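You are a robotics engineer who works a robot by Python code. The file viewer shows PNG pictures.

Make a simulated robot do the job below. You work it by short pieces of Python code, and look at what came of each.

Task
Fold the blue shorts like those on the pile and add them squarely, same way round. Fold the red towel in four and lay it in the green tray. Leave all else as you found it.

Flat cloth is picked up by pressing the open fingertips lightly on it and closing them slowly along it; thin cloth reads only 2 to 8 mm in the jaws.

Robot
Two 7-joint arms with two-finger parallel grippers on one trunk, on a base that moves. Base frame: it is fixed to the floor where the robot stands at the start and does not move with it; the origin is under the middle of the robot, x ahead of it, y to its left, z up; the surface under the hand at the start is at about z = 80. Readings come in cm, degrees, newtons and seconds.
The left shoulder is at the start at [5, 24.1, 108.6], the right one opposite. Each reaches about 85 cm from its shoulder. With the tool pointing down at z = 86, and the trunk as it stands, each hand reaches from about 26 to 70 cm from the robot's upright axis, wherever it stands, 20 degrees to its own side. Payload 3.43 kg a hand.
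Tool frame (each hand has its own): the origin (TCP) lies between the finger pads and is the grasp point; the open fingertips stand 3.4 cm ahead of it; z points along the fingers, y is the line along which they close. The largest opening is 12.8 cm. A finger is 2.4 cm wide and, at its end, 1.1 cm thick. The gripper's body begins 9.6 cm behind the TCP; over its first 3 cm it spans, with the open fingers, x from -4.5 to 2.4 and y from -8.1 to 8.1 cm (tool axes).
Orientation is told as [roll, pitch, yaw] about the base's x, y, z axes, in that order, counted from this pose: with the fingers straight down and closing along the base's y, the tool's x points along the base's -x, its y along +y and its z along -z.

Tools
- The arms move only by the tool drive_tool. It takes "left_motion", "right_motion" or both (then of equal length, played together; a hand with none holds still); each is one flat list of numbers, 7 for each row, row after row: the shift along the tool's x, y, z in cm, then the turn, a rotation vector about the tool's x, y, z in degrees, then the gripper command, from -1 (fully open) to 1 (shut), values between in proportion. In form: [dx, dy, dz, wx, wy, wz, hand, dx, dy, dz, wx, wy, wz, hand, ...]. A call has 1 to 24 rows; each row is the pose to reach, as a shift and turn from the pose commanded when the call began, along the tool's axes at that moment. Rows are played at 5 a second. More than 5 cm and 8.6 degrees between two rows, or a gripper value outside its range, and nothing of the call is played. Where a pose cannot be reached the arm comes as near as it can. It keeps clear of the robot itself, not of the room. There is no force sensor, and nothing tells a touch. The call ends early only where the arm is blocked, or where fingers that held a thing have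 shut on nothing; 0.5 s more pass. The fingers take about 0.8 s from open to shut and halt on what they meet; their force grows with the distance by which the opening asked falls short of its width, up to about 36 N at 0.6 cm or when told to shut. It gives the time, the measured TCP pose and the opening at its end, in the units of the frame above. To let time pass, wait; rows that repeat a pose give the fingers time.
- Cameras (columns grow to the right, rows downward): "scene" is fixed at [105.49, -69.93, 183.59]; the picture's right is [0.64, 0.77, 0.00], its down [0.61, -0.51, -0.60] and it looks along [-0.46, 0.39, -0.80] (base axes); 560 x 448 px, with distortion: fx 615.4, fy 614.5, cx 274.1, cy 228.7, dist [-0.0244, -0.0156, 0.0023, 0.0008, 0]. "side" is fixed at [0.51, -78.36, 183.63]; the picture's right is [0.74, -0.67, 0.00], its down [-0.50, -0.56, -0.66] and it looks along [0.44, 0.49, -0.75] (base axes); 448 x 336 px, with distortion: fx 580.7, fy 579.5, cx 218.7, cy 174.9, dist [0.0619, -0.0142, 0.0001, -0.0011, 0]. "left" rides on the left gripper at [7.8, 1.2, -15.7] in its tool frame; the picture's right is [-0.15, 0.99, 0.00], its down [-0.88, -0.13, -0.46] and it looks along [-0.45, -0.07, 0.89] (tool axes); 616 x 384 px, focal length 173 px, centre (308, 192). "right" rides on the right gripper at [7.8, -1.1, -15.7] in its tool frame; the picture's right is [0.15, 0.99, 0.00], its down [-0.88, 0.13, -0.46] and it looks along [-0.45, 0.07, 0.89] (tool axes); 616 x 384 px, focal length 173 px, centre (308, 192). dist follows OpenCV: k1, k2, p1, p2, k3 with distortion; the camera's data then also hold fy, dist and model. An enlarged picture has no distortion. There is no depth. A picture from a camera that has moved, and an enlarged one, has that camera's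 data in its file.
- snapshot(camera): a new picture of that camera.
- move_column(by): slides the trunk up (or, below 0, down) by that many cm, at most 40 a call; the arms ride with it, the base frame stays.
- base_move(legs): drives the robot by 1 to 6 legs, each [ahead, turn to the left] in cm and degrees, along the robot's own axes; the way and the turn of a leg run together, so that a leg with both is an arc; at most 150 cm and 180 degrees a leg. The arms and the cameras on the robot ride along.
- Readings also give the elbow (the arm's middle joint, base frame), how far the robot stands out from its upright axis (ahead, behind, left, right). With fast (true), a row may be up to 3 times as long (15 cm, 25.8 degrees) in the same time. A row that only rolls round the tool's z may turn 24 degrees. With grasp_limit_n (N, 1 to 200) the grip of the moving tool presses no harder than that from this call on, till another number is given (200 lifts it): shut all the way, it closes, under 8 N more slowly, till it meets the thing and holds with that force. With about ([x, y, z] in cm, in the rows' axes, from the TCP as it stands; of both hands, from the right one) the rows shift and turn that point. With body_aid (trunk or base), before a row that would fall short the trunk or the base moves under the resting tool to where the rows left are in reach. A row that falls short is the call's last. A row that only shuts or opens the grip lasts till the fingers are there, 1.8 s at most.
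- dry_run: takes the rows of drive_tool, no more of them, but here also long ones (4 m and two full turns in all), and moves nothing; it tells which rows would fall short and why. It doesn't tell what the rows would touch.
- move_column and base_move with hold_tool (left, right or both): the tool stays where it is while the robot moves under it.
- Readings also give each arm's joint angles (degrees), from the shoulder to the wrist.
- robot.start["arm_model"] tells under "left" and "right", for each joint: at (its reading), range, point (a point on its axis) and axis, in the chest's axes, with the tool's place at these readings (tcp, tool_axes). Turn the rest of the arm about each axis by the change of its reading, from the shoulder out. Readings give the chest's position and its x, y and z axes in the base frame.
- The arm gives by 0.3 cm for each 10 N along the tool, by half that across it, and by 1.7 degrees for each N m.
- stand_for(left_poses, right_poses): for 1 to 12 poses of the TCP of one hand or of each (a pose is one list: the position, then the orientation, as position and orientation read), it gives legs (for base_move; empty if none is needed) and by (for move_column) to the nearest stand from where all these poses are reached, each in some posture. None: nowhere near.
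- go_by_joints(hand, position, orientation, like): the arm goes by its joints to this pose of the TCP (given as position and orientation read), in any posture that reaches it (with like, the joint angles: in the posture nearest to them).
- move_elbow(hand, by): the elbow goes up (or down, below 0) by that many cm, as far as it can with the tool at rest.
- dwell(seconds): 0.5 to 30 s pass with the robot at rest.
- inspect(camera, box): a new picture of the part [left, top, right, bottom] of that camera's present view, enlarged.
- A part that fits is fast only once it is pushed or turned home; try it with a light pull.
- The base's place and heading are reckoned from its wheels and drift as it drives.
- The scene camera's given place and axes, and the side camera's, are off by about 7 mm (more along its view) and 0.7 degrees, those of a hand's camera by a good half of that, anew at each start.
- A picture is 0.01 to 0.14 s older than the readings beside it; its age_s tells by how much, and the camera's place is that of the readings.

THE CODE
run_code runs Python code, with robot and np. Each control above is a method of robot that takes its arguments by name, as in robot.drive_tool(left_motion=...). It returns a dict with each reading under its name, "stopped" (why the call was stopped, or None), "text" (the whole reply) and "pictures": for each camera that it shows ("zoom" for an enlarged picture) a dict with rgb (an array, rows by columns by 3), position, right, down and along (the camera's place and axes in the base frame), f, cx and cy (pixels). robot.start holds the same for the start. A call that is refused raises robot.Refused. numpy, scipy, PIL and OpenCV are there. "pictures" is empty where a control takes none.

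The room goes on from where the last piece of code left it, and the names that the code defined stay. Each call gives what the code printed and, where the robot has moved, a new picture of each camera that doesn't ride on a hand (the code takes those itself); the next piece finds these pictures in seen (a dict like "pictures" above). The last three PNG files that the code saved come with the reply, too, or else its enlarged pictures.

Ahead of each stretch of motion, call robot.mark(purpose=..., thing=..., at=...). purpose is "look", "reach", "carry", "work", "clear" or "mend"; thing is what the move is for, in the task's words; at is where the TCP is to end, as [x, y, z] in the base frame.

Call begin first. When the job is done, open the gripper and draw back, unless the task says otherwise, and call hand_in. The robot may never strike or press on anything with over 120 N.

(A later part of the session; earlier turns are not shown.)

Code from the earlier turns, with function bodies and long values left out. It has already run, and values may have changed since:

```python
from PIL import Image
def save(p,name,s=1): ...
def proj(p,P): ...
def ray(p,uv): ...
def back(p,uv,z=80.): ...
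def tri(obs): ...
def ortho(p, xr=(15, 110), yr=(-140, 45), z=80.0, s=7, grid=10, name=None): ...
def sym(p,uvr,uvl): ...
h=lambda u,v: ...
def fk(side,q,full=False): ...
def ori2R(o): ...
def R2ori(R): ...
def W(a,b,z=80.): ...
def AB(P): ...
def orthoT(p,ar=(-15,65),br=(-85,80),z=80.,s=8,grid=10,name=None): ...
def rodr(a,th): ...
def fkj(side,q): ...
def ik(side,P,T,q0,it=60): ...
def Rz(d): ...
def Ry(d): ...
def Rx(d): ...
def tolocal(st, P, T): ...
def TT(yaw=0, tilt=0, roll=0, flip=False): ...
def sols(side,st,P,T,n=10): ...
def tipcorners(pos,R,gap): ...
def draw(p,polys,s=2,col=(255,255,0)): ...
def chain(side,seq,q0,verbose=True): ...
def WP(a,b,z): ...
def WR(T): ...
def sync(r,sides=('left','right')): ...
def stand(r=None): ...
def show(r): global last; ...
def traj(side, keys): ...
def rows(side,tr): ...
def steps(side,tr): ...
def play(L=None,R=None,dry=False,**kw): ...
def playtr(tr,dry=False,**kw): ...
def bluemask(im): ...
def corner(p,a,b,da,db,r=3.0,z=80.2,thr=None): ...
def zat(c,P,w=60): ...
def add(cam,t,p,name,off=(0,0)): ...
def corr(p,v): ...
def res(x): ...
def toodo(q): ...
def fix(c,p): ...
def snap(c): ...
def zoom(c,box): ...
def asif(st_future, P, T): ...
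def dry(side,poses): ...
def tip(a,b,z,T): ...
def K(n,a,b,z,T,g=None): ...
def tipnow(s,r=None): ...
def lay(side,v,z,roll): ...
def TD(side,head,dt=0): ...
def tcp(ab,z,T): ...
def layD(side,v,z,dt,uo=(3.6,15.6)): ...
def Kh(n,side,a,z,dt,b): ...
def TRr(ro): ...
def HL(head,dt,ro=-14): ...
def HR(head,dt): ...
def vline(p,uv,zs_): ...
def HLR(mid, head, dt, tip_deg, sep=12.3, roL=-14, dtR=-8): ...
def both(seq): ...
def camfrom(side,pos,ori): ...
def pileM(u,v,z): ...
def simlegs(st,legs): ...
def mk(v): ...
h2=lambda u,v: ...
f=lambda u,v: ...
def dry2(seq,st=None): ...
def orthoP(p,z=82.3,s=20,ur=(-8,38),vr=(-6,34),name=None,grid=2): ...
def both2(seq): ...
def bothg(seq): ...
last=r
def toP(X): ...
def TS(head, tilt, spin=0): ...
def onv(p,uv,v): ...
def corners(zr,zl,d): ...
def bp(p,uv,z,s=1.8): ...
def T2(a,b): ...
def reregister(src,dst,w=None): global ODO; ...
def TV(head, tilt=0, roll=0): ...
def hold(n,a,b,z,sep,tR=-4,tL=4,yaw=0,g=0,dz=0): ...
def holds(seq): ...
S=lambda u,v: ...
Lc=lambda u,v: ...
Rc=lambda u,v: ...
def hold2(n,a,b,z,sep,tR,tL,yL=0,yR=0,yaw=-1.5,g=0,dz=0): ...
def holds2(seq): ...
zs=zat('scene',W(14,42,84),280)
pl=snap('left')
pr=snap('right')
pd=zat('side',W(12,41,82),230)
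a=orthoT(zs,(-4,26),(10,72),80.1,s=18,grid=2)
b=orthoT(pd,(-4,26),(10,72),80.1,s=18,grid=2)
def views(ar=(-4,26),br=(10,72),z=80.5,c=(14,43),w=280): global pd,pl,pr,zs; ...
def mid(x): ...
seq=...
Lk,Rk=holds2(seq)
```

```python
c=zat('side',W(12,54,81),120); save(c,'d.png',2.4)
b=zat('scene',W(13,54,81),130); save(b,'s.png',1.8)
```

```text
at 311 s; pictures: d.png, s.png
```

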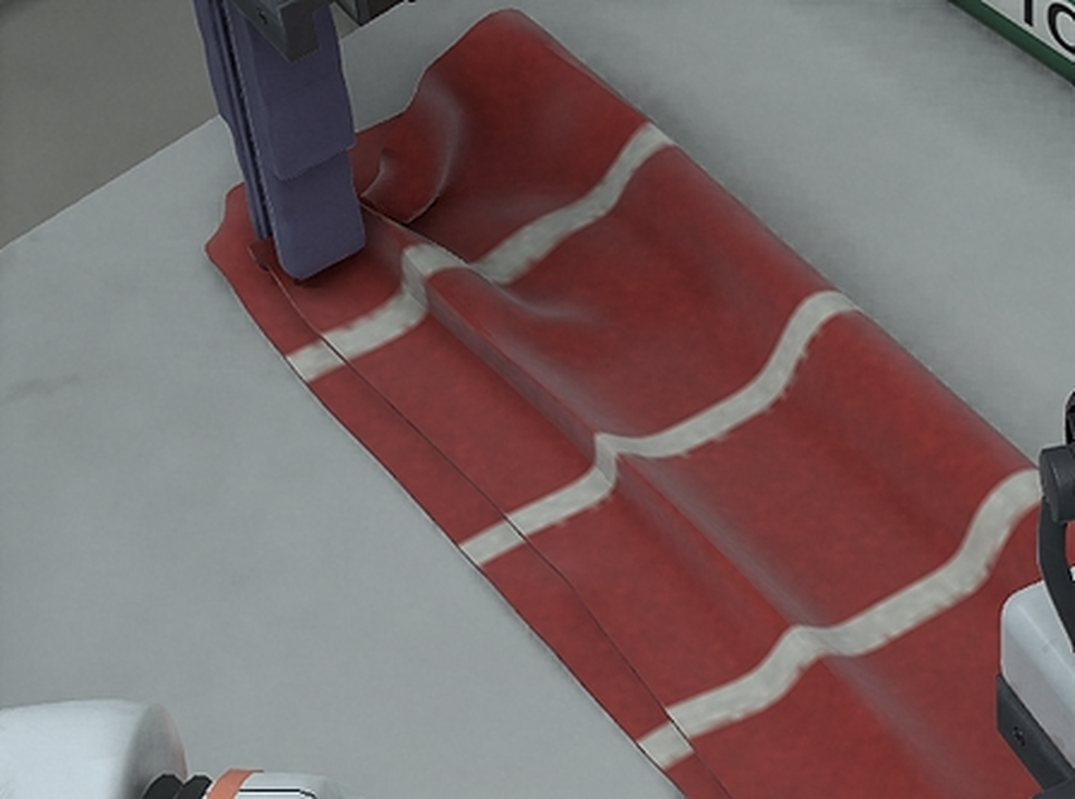

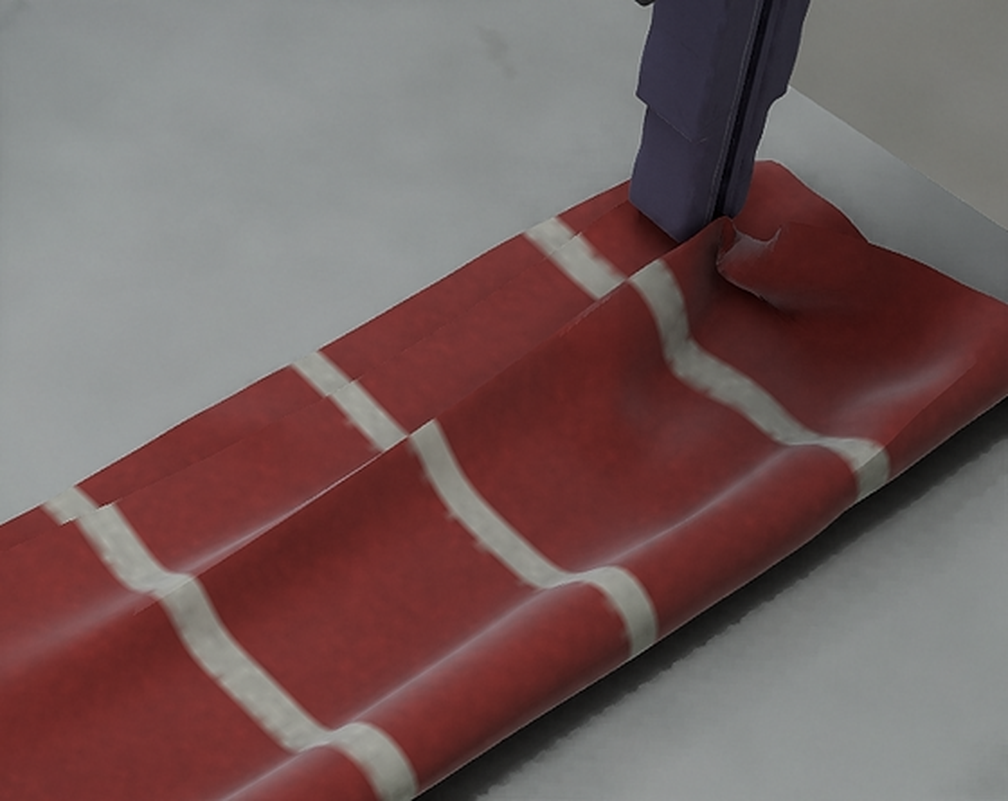

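```python
hL=-10.2; hR=-14
eLo=np.array([-np.sin(np.radians(hL)),np.cos(np.radians(hL))]); eRo=-np.array([-np.sin(np.radians(hR)),np.cos(np.radians(hR))])
pL=np.array([10.6,64.05]); pR=np.array([4.35,22.15])
Lk=[K(3,*pL,81.0,TV(hL,2),0),K(3,*pL,80.22,TV(hL,0),0),K(6,*(pL+1.35*eLo),80.22,TV(hL,0),2.9),K(1,*(pL+1.35*eLo),80.22,TV(hL,0),2.9),K(5,*(pL+1.6*eLo),86,TV(hL,0),3.2)]
Rk=[K(3,*pR,81.0,TV(hR),0),K(3,*pR,80.22,TV(hR),0),K(6,*(pR+1.35*eRo),80.22,TV(hR),2.9),K(1,*(pR+1.35*eRo),80.22,TV(hR),2.9),K(5,*(pR+1.6*eRo),86,TV(hR),3.2)]
robot.mark(purpose='clear',thing='red towel',at=[float(x) for x in Lk[-1][1]])
r=play(L=Lk,R=Rk)
views()
c=zat('side',W(12,54,81),120); save(c,'d.png',2.4)
```

```text
rows 18 {'left': (np.float64(2.0), np.float64(0.7)), 'right': (np.float64(2.0), np.float64(0.7))}
t 315.7 stopped None stand [-36.4  47.   -0.5 122.8]
  left ab [10.94 65.62 89.42] ori [-0.2, -0.1, 172.9] gap 3.24 q [100.0, 35.6, -121.9, 96.6, -84.2, 63.6, 47.9] err [ 0.06 -0.    0.02]
  right ab [ 3.96 20.55 89.37] ori [0.1, 0.1, 168.9] gap 3.15 q [98.8, 54.2, -119.8, 113.0, -94.3, 67.3, 71.8] err [ 0.   -0.05 -0.03]
at 316 s; pictures: scene, side, s.png, o.png, d.png
```

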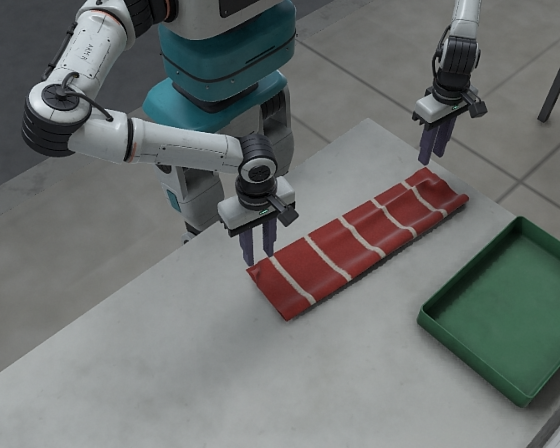

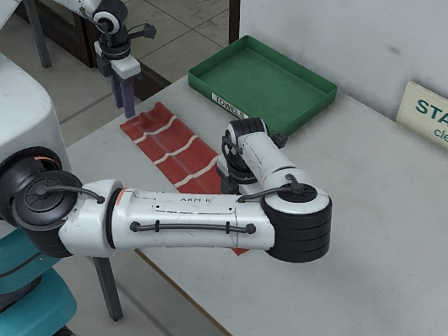

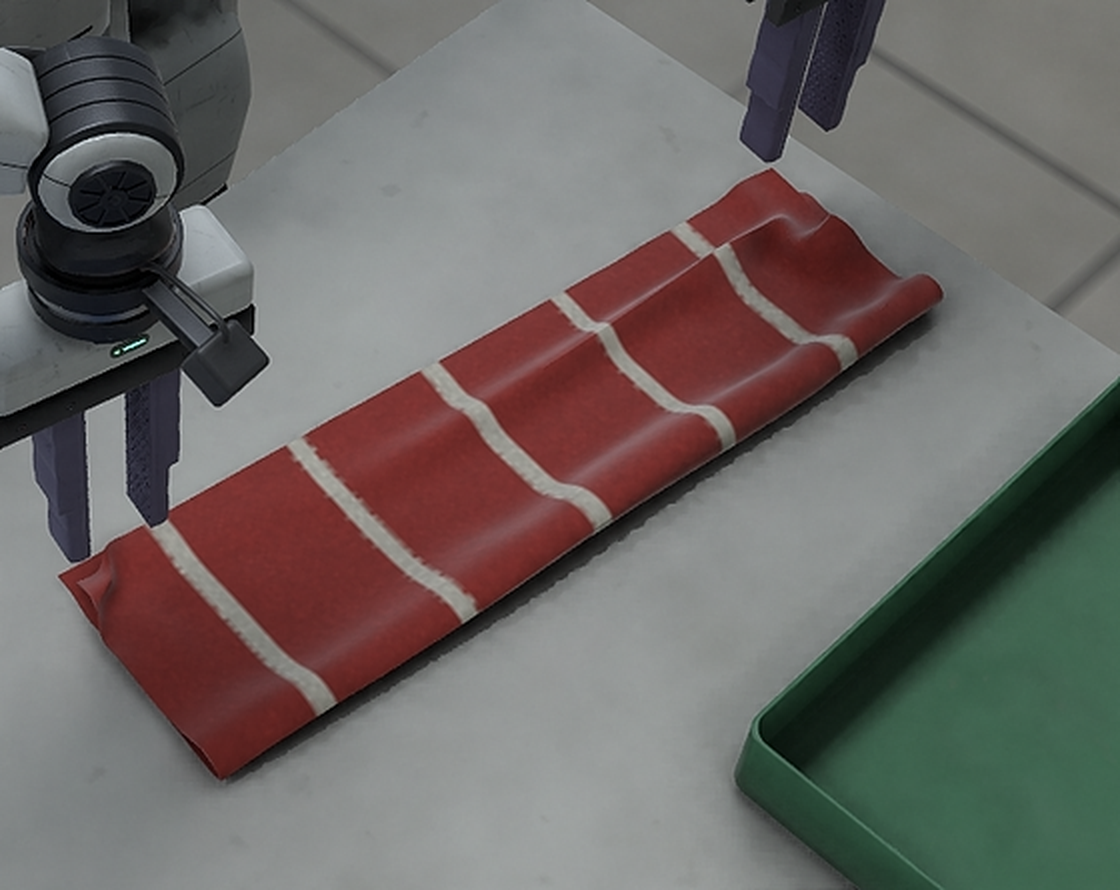

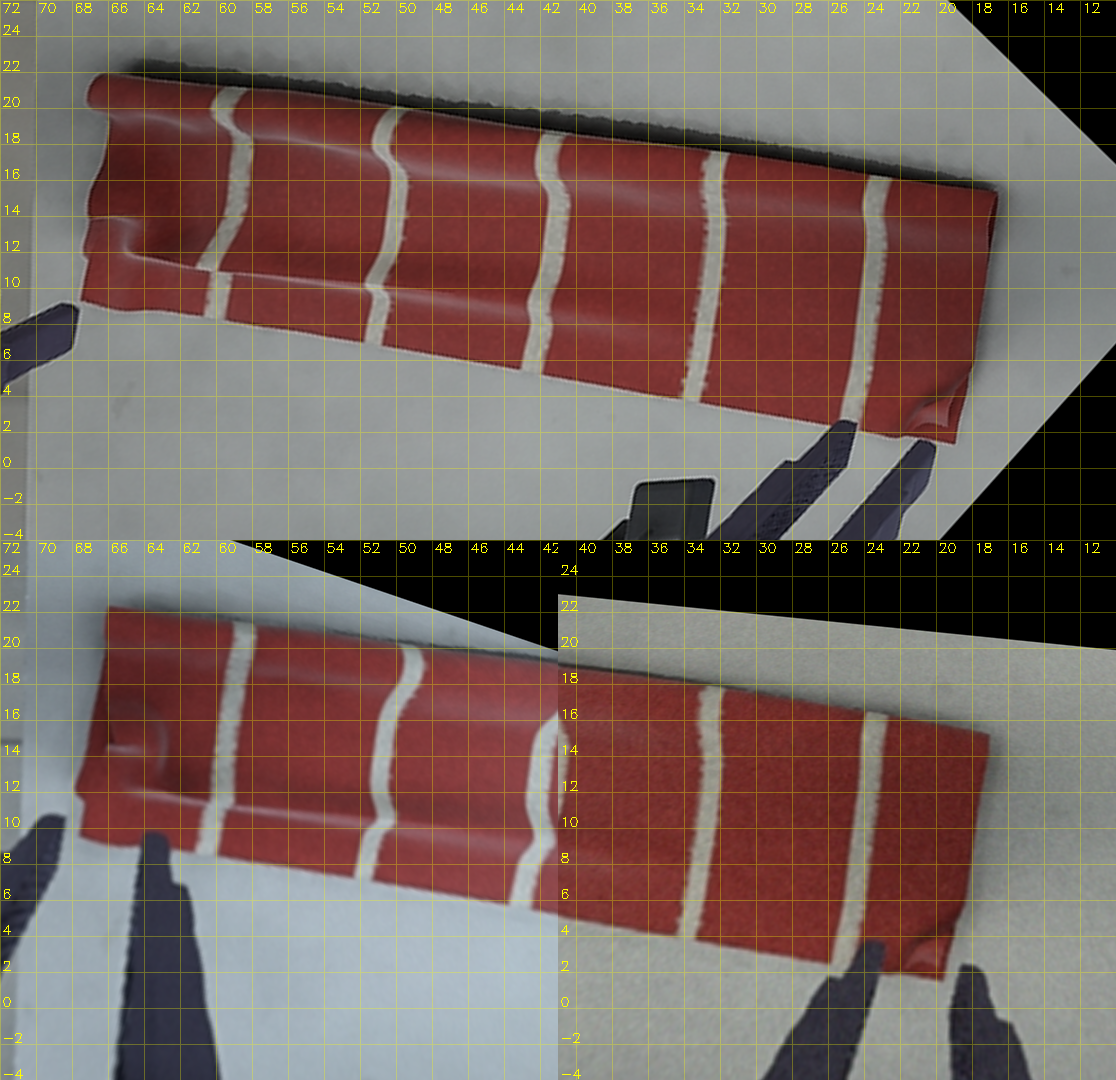

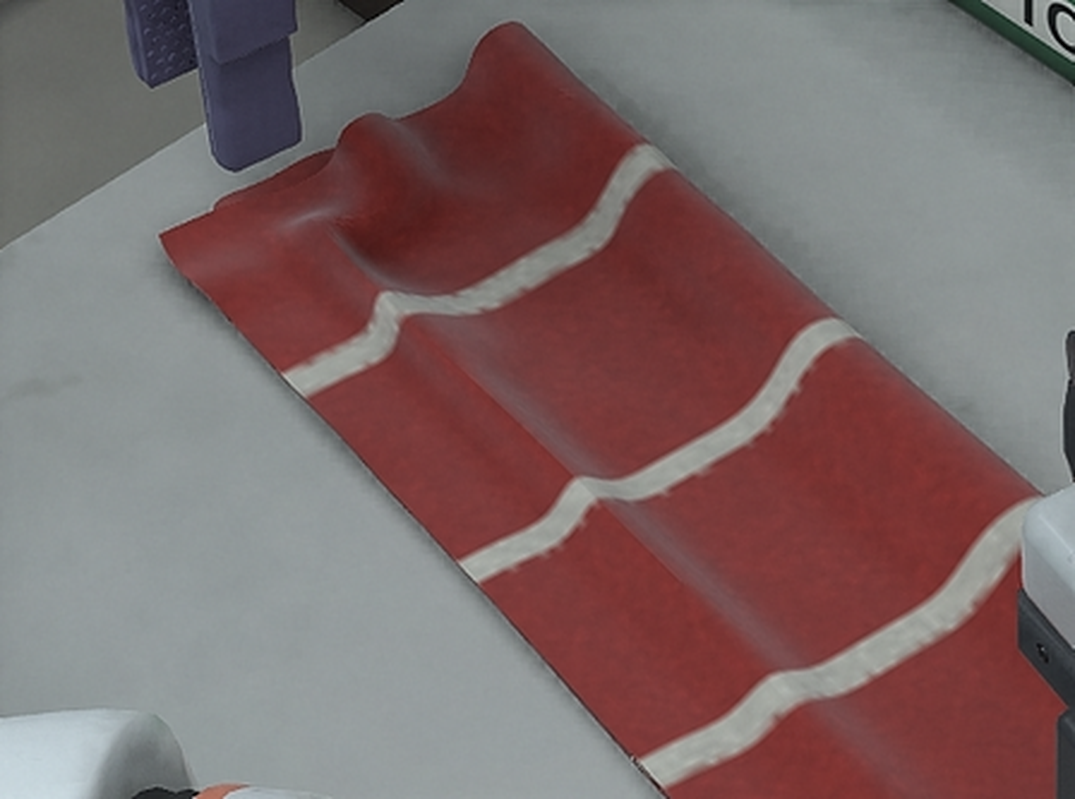

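```python
a=zat('right',W(8,20,80.3),200); save(a,'r.png',1.8)
b=zat('scene',W(8,20,80.3),80); save(b,'s.png',1.8)
orthoT(a,(0,18),(14,28),80.25,s=45,grid=1,name='o.png')
es=np.array([.147,.989]); ns=np.array([.989,-.147]); E0=np.array([8.3,18.0])
st=stand(); hd=-8.5
chain('right',[(st,(*(E0+3.6*es),80.2),TV(hd)),(st,(*(E0+24*es),100),TV(hd)),(st,(*(E0+38*es),88),TV(hd)),(st,(*(E0+46*es),81),TV(hd)),(st,(*(E0+52*es),81),TV(hd))],last['right_joint angles'])
dry('right',[tip(*(E0+3.6*es),82,TV(hd)),tip(*(E0+24*es),100,TV(hd)),tip(*(E0+46*es),81,TV(hd)),tip(*(E0+50*es),81,TV(hd))]);
```

```text
right -0.5 [ 9. 22. 80.] loc [ 45. -25. -43.] err 0.0 [  86.   43. -121.   93.  -95.   57.   61.] elb [ 29. -44.  -2.] wr [ 45. -25. -19.] d 44.7
right -0.5 [ 12.  42. 100.] loc [ 48.  -5. -23.] err 0.0 [ 103.   17. -106.   86.  -77.   79.   74.] elb [ 35. -31.   6.] wr [48. -5.  1.] d 47.4
right -0.5 [14. 56. 88.] loc [ 50.   9. -35.] err 0.0 [  86.  -13. -110.   49.  -81.   73.   69.] elb [ 35. -15.  -3.] wr [ 50.   9. -11.] d 57.2
right -0.5 [15. 63. 81.] loc [ 51.  17. -42.] err 4.2 [  64.  -20.  -81.   35. -120.   74.   67.] elb [ 31. -12. -12.] wr [ 49.  12. -18.] d 59.3
right -0.5 [16. 69. 81.] loc [ 52.  23. -42.] err 14.2 [  75.  -20. -145.   19.  -11.   53.   24.] elb [ 32. -12.  -9.] wr [ 56.   2. -22.] d 60.8
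right hand would fall short: row 3, 4 (row 3: the arm would meet the robot's body; short by 8.0 cm and 0.0 degrees; no clear posture reaches the last pose from here; with body_aid the robot looks for a place from which the rows are in reach)
at 316 s; pictures: scene, side, r.png, s.png, o.png
```

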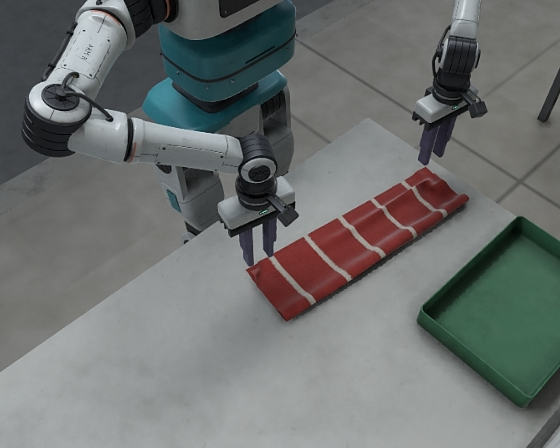

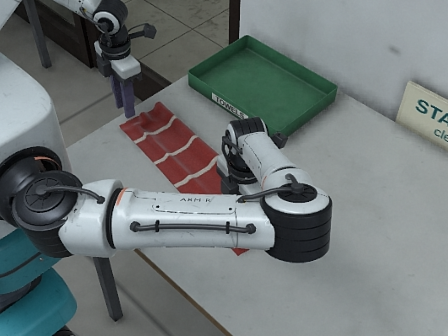

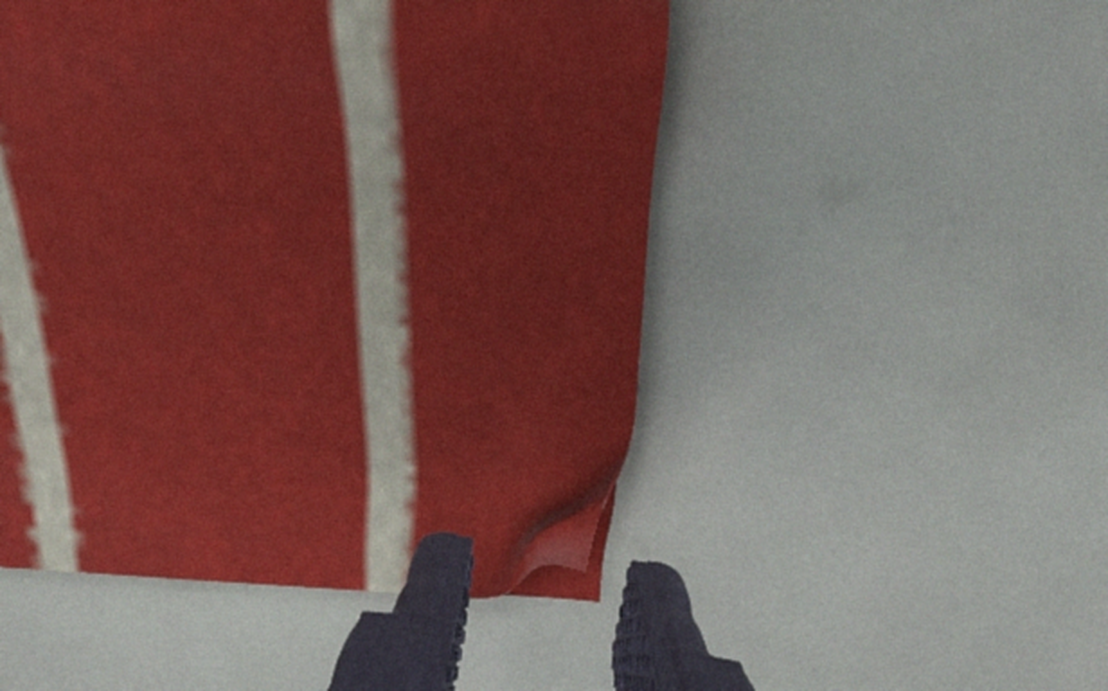

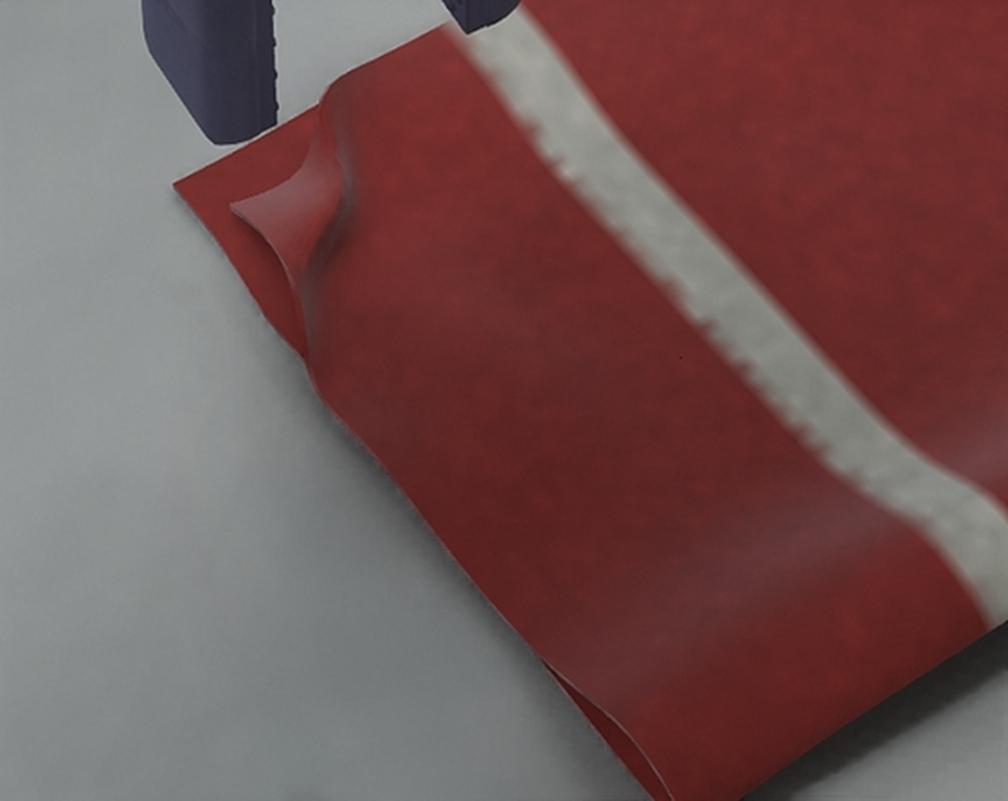

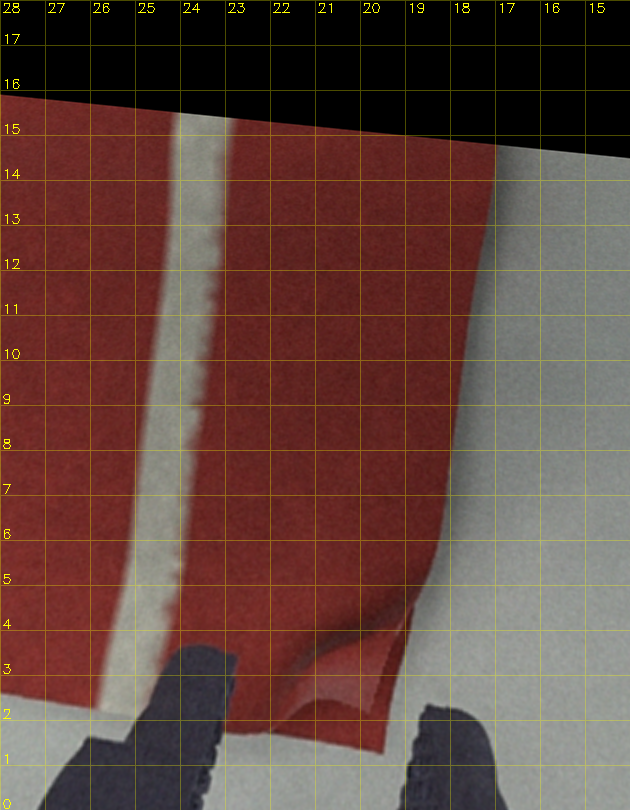

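```python
stF=tuple(simlegs(stand(),[(5.1,5.5)]))+(122.7,); print(np.round(stF,1))
chain('right',[(stF,(*(E0+3.6*es),80.2),TV(hd)),(stF,(*(E0+24*es),100),TV(hd)),(stF,(*(E0+38*es),88),TV(hd,0,-8)),(stF,(*(E0+46*es),81),TV(hd,0,-8))],last['right_joint angles'])
print(TV(hd,0,-8)[:,2].round(2))
robot.mark(purpose='reach',thing='red towel',at=[float(x) for x in W(*(E0+2.7*es),83.6)])
r=robot.base_move(legs=[[5.1,5.5]]); sync(r); show(r)
pr=snap('right'); pl=snap('left'); zs=zat('scene',W(12,43,81),280)
a=orthoT(pr,(0,18),(14,30),80.25,s=36,grid=1); b=orthoT(zs,(0,18),(14,30),80.25,s=36,grid=1)
c=orthoT(pl,(7,25),(55,71),80.25,s=36,grid=1); d=orthoT(zs,(7,25),(55,71),80.25,s=36,grid=1)
Image.fromarray(np.vstack([np.hstack([c,a]),np.hstack([d,b])])).save('o.png')
```

```text
[-31.3  47.2   5.  122.7]
right 5.0 [ 9. 22. 80.] loc [ 38. -29. -43.] err 0.0 [  88.   56. -126.  110. -106.   56.   72.] elb [ 23. -49.  -2.] wr [ 38. -29. -19.] d 38.2
right 5.0 [ 12.  42. 100.] loc [ 43.  -9. -23.] err 0.0 [ 105.   28. -106.  105.  -79.   78.   87.] elb [ 32. -37.   7.] wr [43. -9.  1.] d 40.4
right 5.0 [14. 56. 88.] loc [ 46.   4. -35.] err 0.0 [  89.    6. -109.   82.  -89.   63.   89.] elb [ 36. -26.  -1.] wr [ 45.   1. -11.] d 48.7
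right 5.0 [15. 63. 81.] loc [ 48.  12. -42.] err 0.0 [  77.  -12. -110.   53.  -88.   61.   80.] elb [ 34. -16.  -7.] wr [ 47.   9. -18.] d 56.5
[ 0.02  0.14 -0.99]
t 317.1 stopped None stand [-31.4  47.3   4.6 122.8]
  left ab [13.88 70.23 89.4 ] ori [-0.2, -0.1, 178.4] gap 3.24 q [100.0, 35.5, -121.9, 96.7, -84.3, 63.5, 48.0] err [0. 0. 0.]
  right ab [11.29 24.8  89.39] ori [0.1, 0.1, 174.4] gap 3.15 q [98.7, 54.2, -119.8, 113.0, -94.4, 67.3, 71.9] err [0. 0. 0.]
at 317 s; pictures: scene, side, o.png
```

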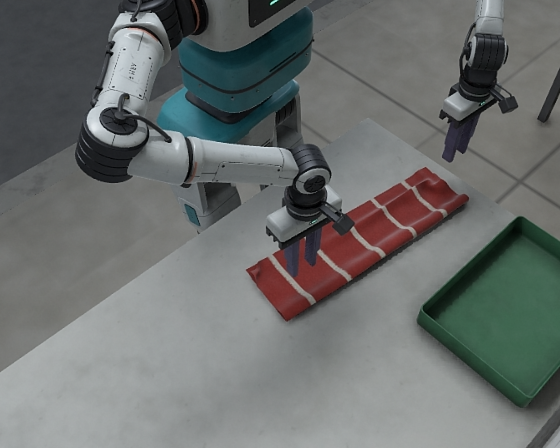

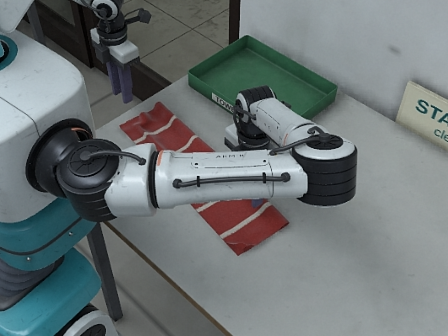

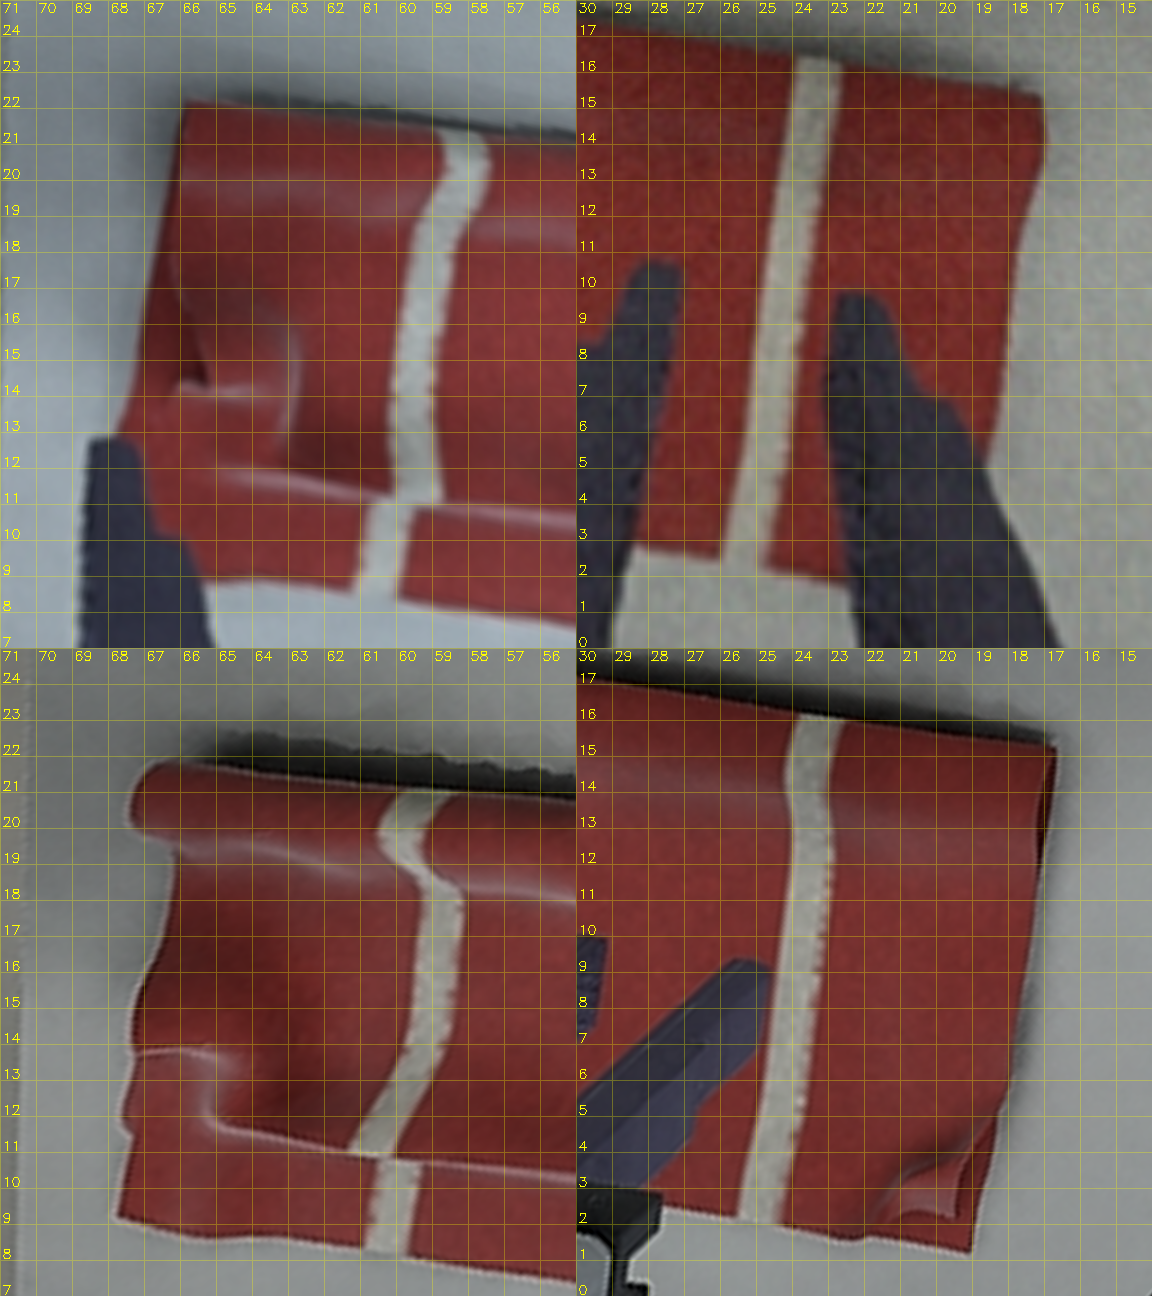

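```python
E0=np.array([8.3,18.1]); E1=np.array([15.6,67.0]); es=(E1-E0)/np.linalg.norm(E1-E0); ns=np.array([es[1],-es[0]]); hd=-np.degrees(np.arctan2(es[0],es[1])); print(hd,np.linalg.norm(E1-E0))
def ST(s,t=0): return E0+s*es+t*ns
TLpin=TV(hd,0,38)
Rk=[K(5,*ST(2.75),83.5,TV(hd),3.0),K(5,*ST(2.75),80.08,TV(hd),3.0)]
Lk=[K(8,*ST(31,4.2),86.5,TLpin,0),K(5,*ST(27.6,4.2),80.85,TLpin,0)]
play(L=Lk,R=Rk,dry=True)
r=play(L=Lk,R=Rk); print(tipnow('left'),tipnow('right'))
a=zat('right',W(*ST(2.7),80.3),170); save(a,'r.png',1.8)
zs=zat('scene',W(12,40,83),280); save(zs,'s.png',2)
```

```text
-8.490654559736079 49.441885077330944
rows 13 {'left': (np.float64(3.6), np.float64(4.8)), 'right': (np.float64(1.5), np.float64(0.0))}
every row is in reach
rows 13 {'left': (np.float64(3.6), np.float64(4.8)), 'right': (np.float64(1.5), np.float64(0.0))}
t 320.2 stopped None stand [-31.4  47.3   4.6 122.7]
  left ab [16.84 46.87 83.57] ori [37.8, 0.1, 174.7] gap 0.0 q [72.9, 17.1, -101.7, 68.6, -62.1, 48.2, 21.2] err [-0.    0.03  0.04]
  right ab [ 8.76 20.87 83.66] ori [0.4, 0.1, 174.3] gap 2.9 q [92.2, 60.1, -123.5, 113.9, -103.1, 61.2, 70.5] err [0.06 0.05 0.18]
[16.54 44.81 80.88] [ 8.77 20.85 80.26]
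at 320 s; pictures: scene, side, r.png, s.png
```

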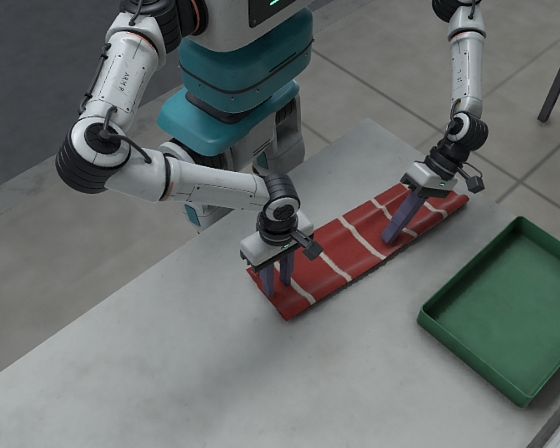

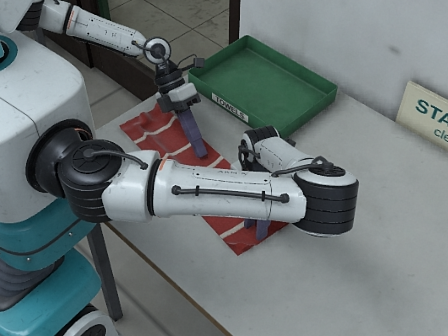

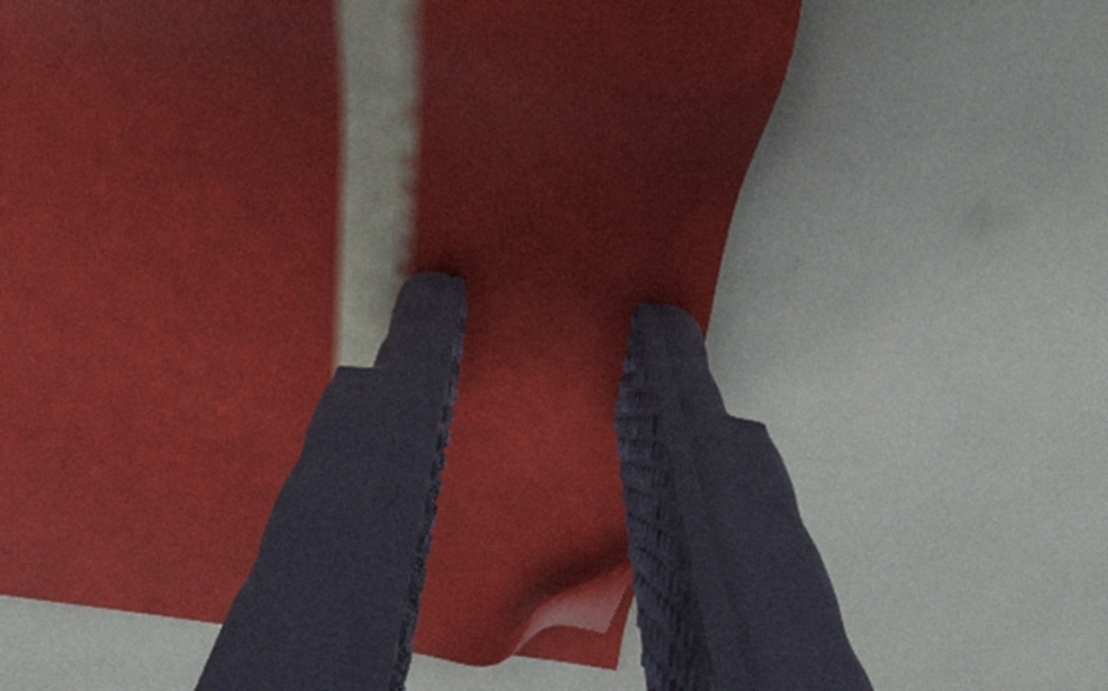

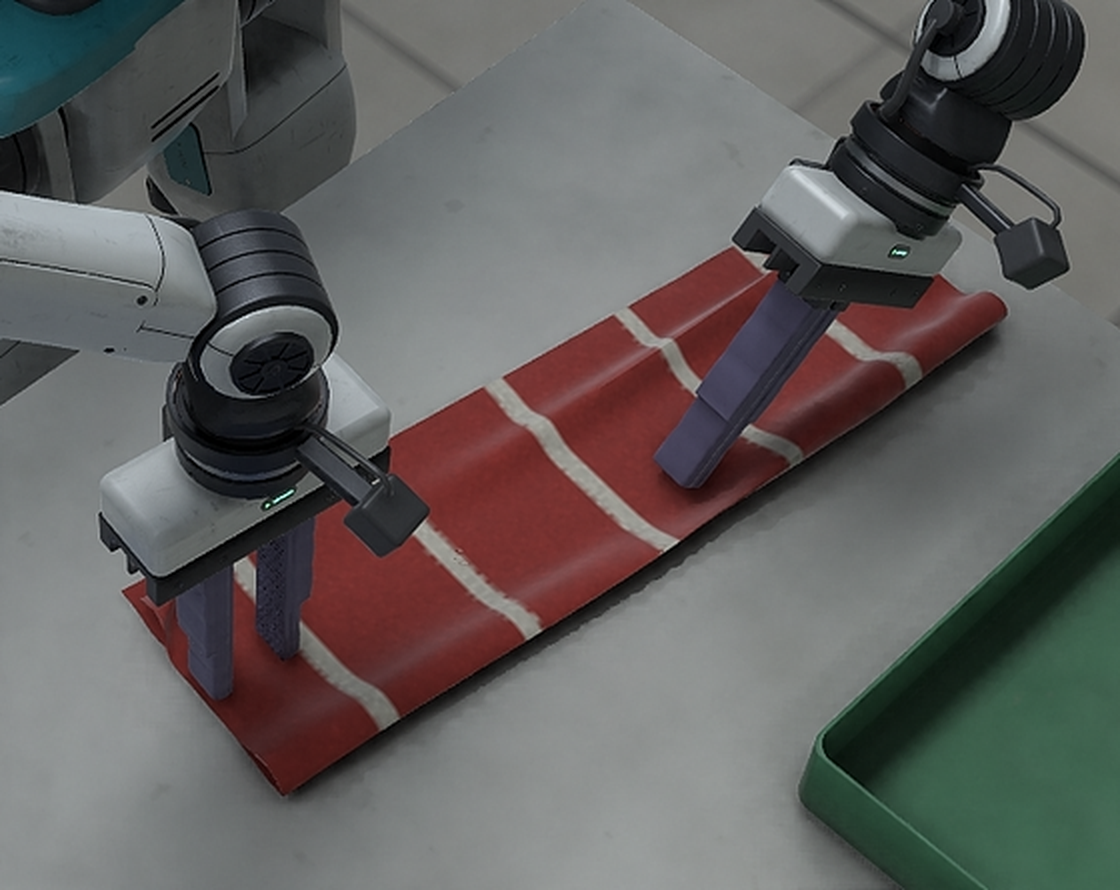

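```python
Rk=[K(4,*ST(3.5),80.03,TV(hd),1.4),K(2,*ST(4.0),80.05,TV(hd),0),K(2,*ST(4.0),80.15,TV(hd),0),K(4,*ST(4.8),84,TV(hd),0)]
Lk=[K(2,*ST(27.6,4.2),80.62,TLpin,0)]
r=play(L=Lk,R=Rk); print(tipnow('left'),tipnow('right'))
b=zat('scene',W(*ST(5),82),90); save(b,'s.png',1.8)
c=zat('side',W(*ST(5),82),90); save(c,'d.png',2.2)
d=zat('left',W(*ST(5),82),160); save(d,'l.png',1.6)
```

```text
rows 12 {'left': (np.float64(0.1), np.float64(0.0)), 'right': (np.float64(1.5), np.float64(0.0))}
t 323.1 stopped None stand [-31.4  47.3   4.6 122.7]
  left ab [16.84 46.84 83.5 ] ori [37.9, 0.0, 174.7] gap 0.0 q [72.7, 17.1, -101.6, 68.5, -62.1, 48.1, 21.0] err [ 0.01 -0.    0.2 ]
  right ab [ 9.01 22.85 87.44] ori [0.0, 0.2, 174.3] gap 0.21 q [97.0, 59.1, -121.7, 117.1, -99.1, 65.5, 72.6] err [-0.    0.    0.04]
[16.54 44.78 80.82] [ 9.02 22.85 84.04]
at 323 s; pictures: scene, side, s.png, d.png, l.png
```

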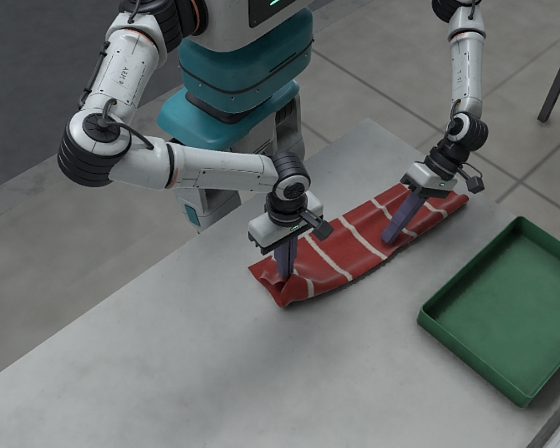

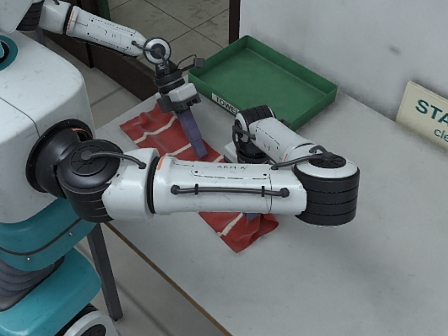

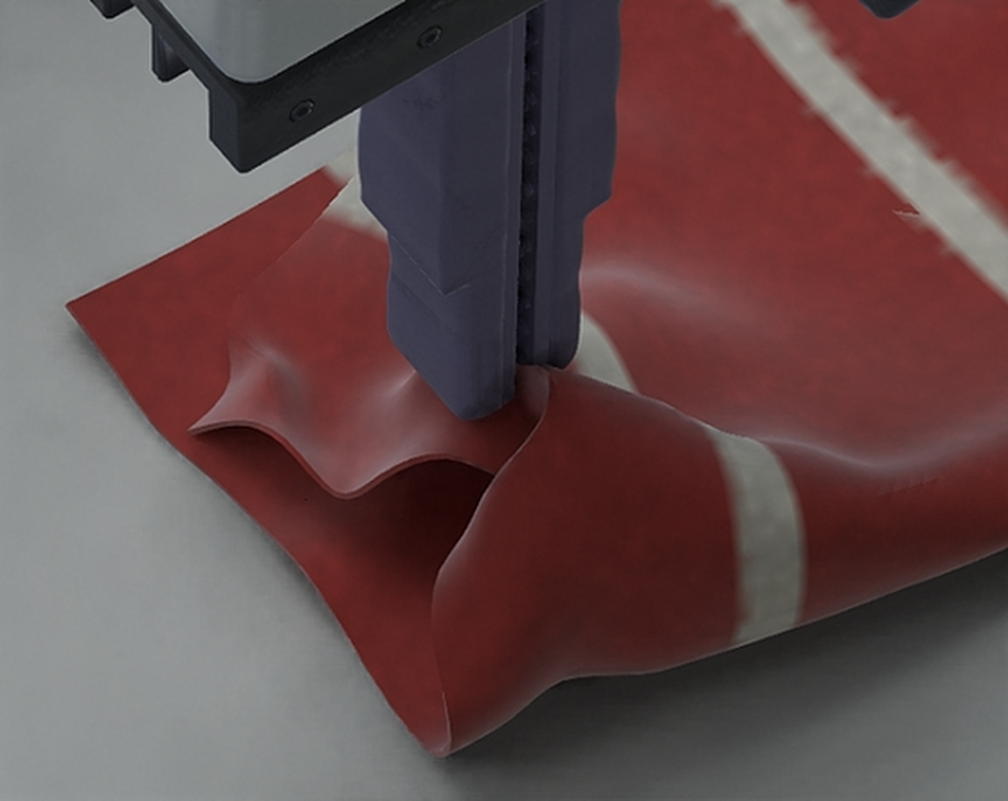

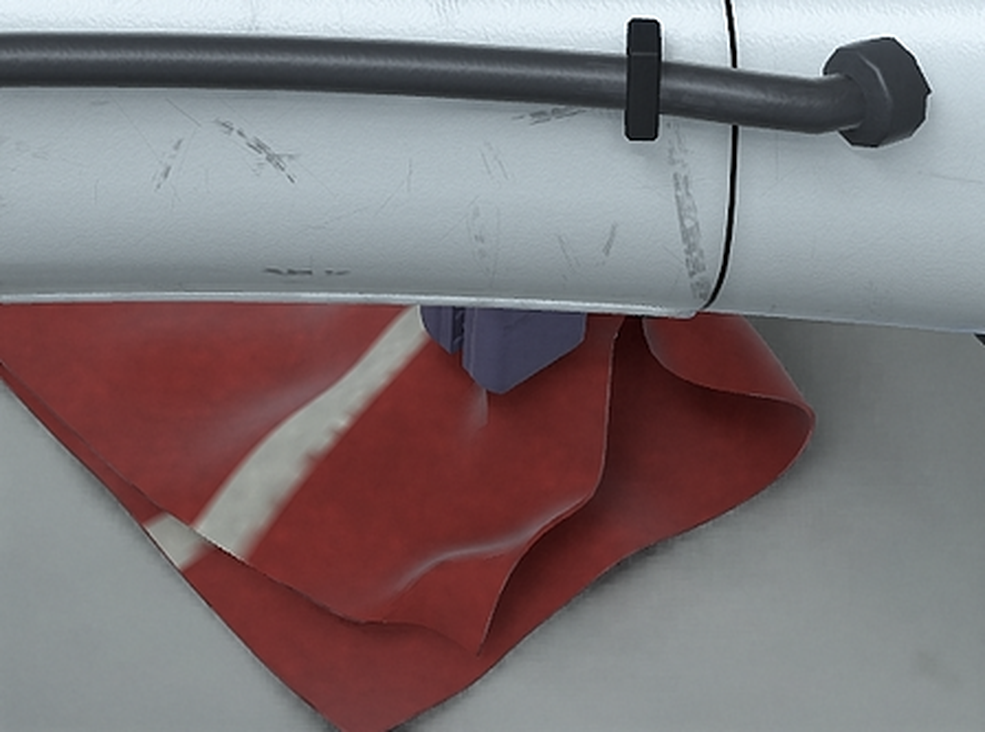

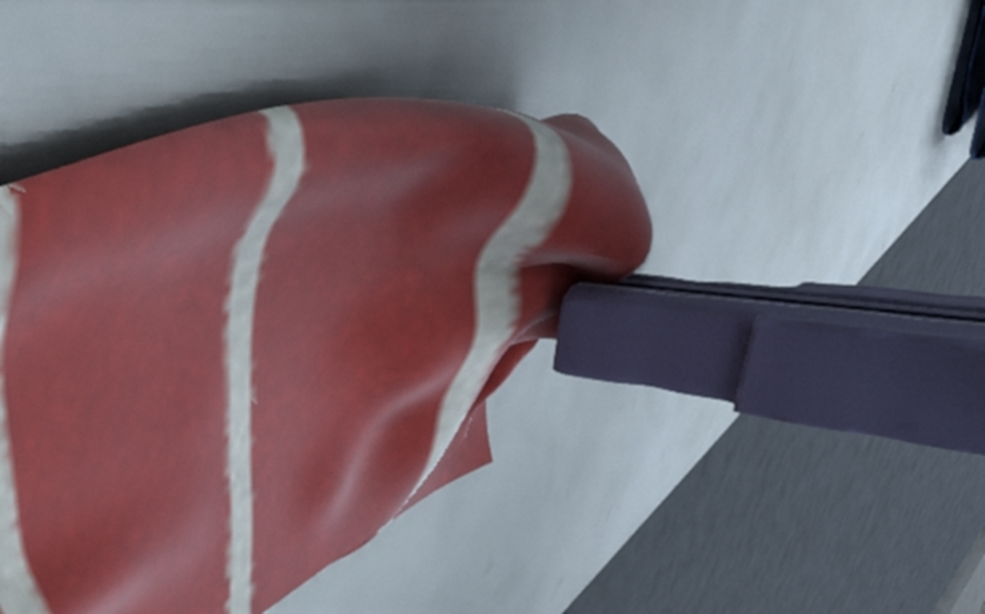

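```python
robot.mark(purpose='mend',thing='red towel',at=[float(x) for x in W(*ST(2.9),83.6)])
Rk=[K(4,*ST(5.4),80.5,TV(hd),0),K(4,*ST(4.2),80.4,TV(hd),2.6),K(3,*ST(3.4),83.0,TV(hd,0,-1.6),3.6)]
r=play(R=Rk); print(tipnow('right'))
b=zat('scene',W(*ST(5),81),90); save(b,'s.png',1.8)
a=zat('right',W(*ST(2.7),80.3),200); save(a,'r.png',1.8)
orthoT(a,(0,17),(15,29),80.2,s=45,grid=1,name='o.png')
```

```text
rows 11 {'right': (np.float64(1.3), np.float64(0.5))}
t 325.8 stopped None stand [-31.4  47.3   4.6 122.8]
  left ab [16.84 46.84 83.5 ] ori [37.9, 0.0, 174.7] gap 0.0 q [72.6, 17.1, -101.6, 68.3, -62.1, 48.1, 20.9] err [ 0.01 -0.    0.2 ]
  right ab [ 8.75 21.42 86.45] ori [-1.4, 0.0, 174.6] gap 3.61 q [95.9, 62.2, -122.6, 116.5, -99.8, 63.0, 68.9] err [-0.04  0.05  0.05]
[ 8.77 21.5  83.05]
at 326 s; pictures: scene, side, s.png, r.png, o.png
```

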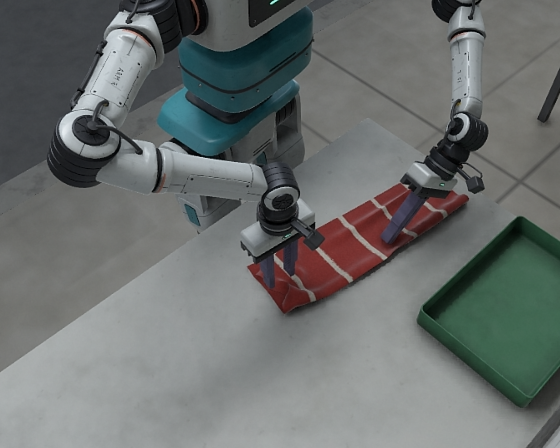

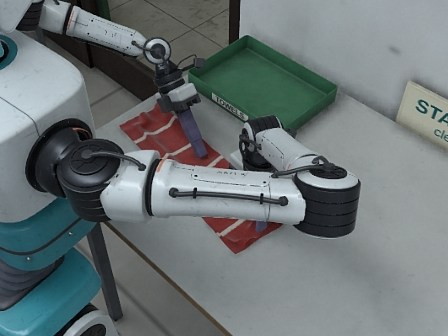

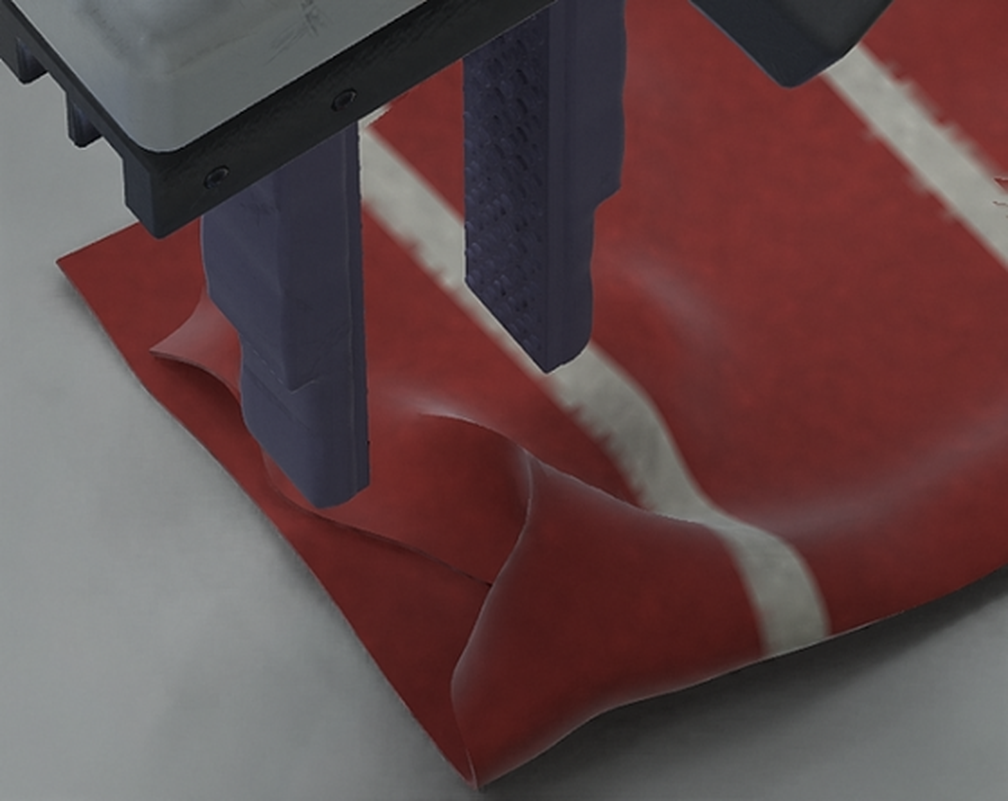

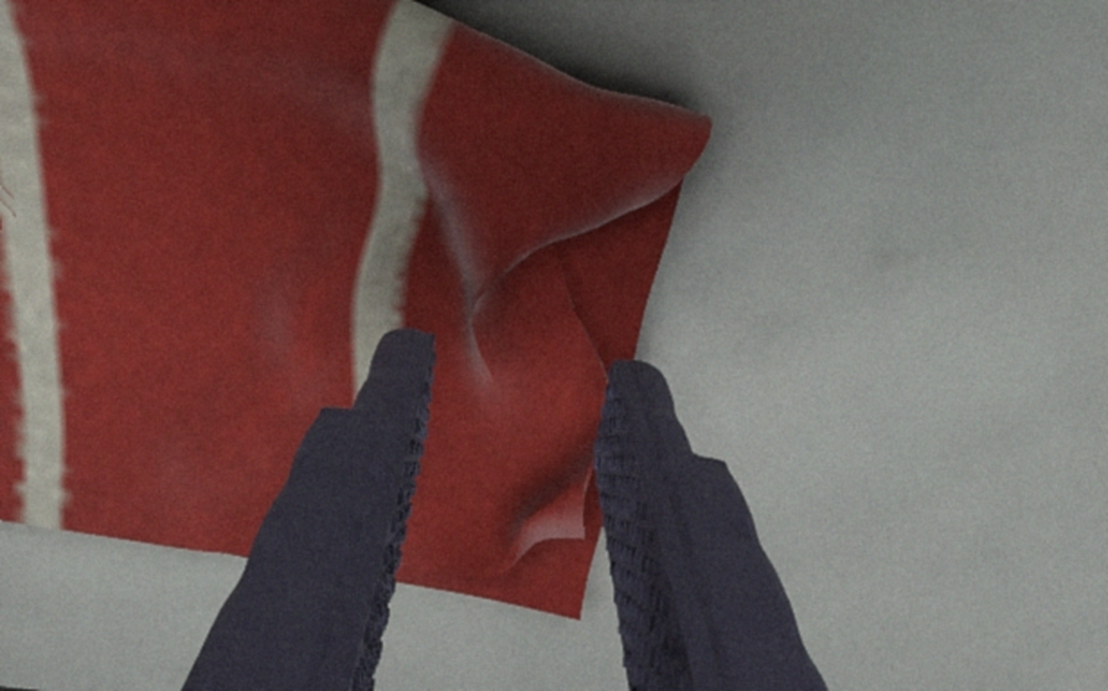

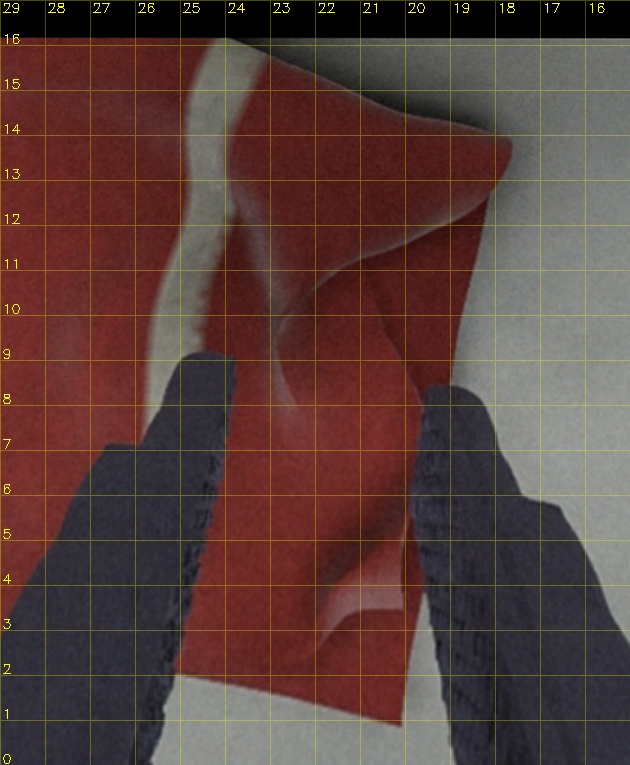

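```python
import inspect as _insp
print(stand()); print(tipnow('left'), tipnow('right'))
views()
```

```text
(np.float64(-31.388701339408737), np.float64(47.27754993890228), 4.6, 122.78)
[16.54 44.78 80.82] [ 8.77 21.5  83.05]
at 326 s; pictures: s.png, o.png
```

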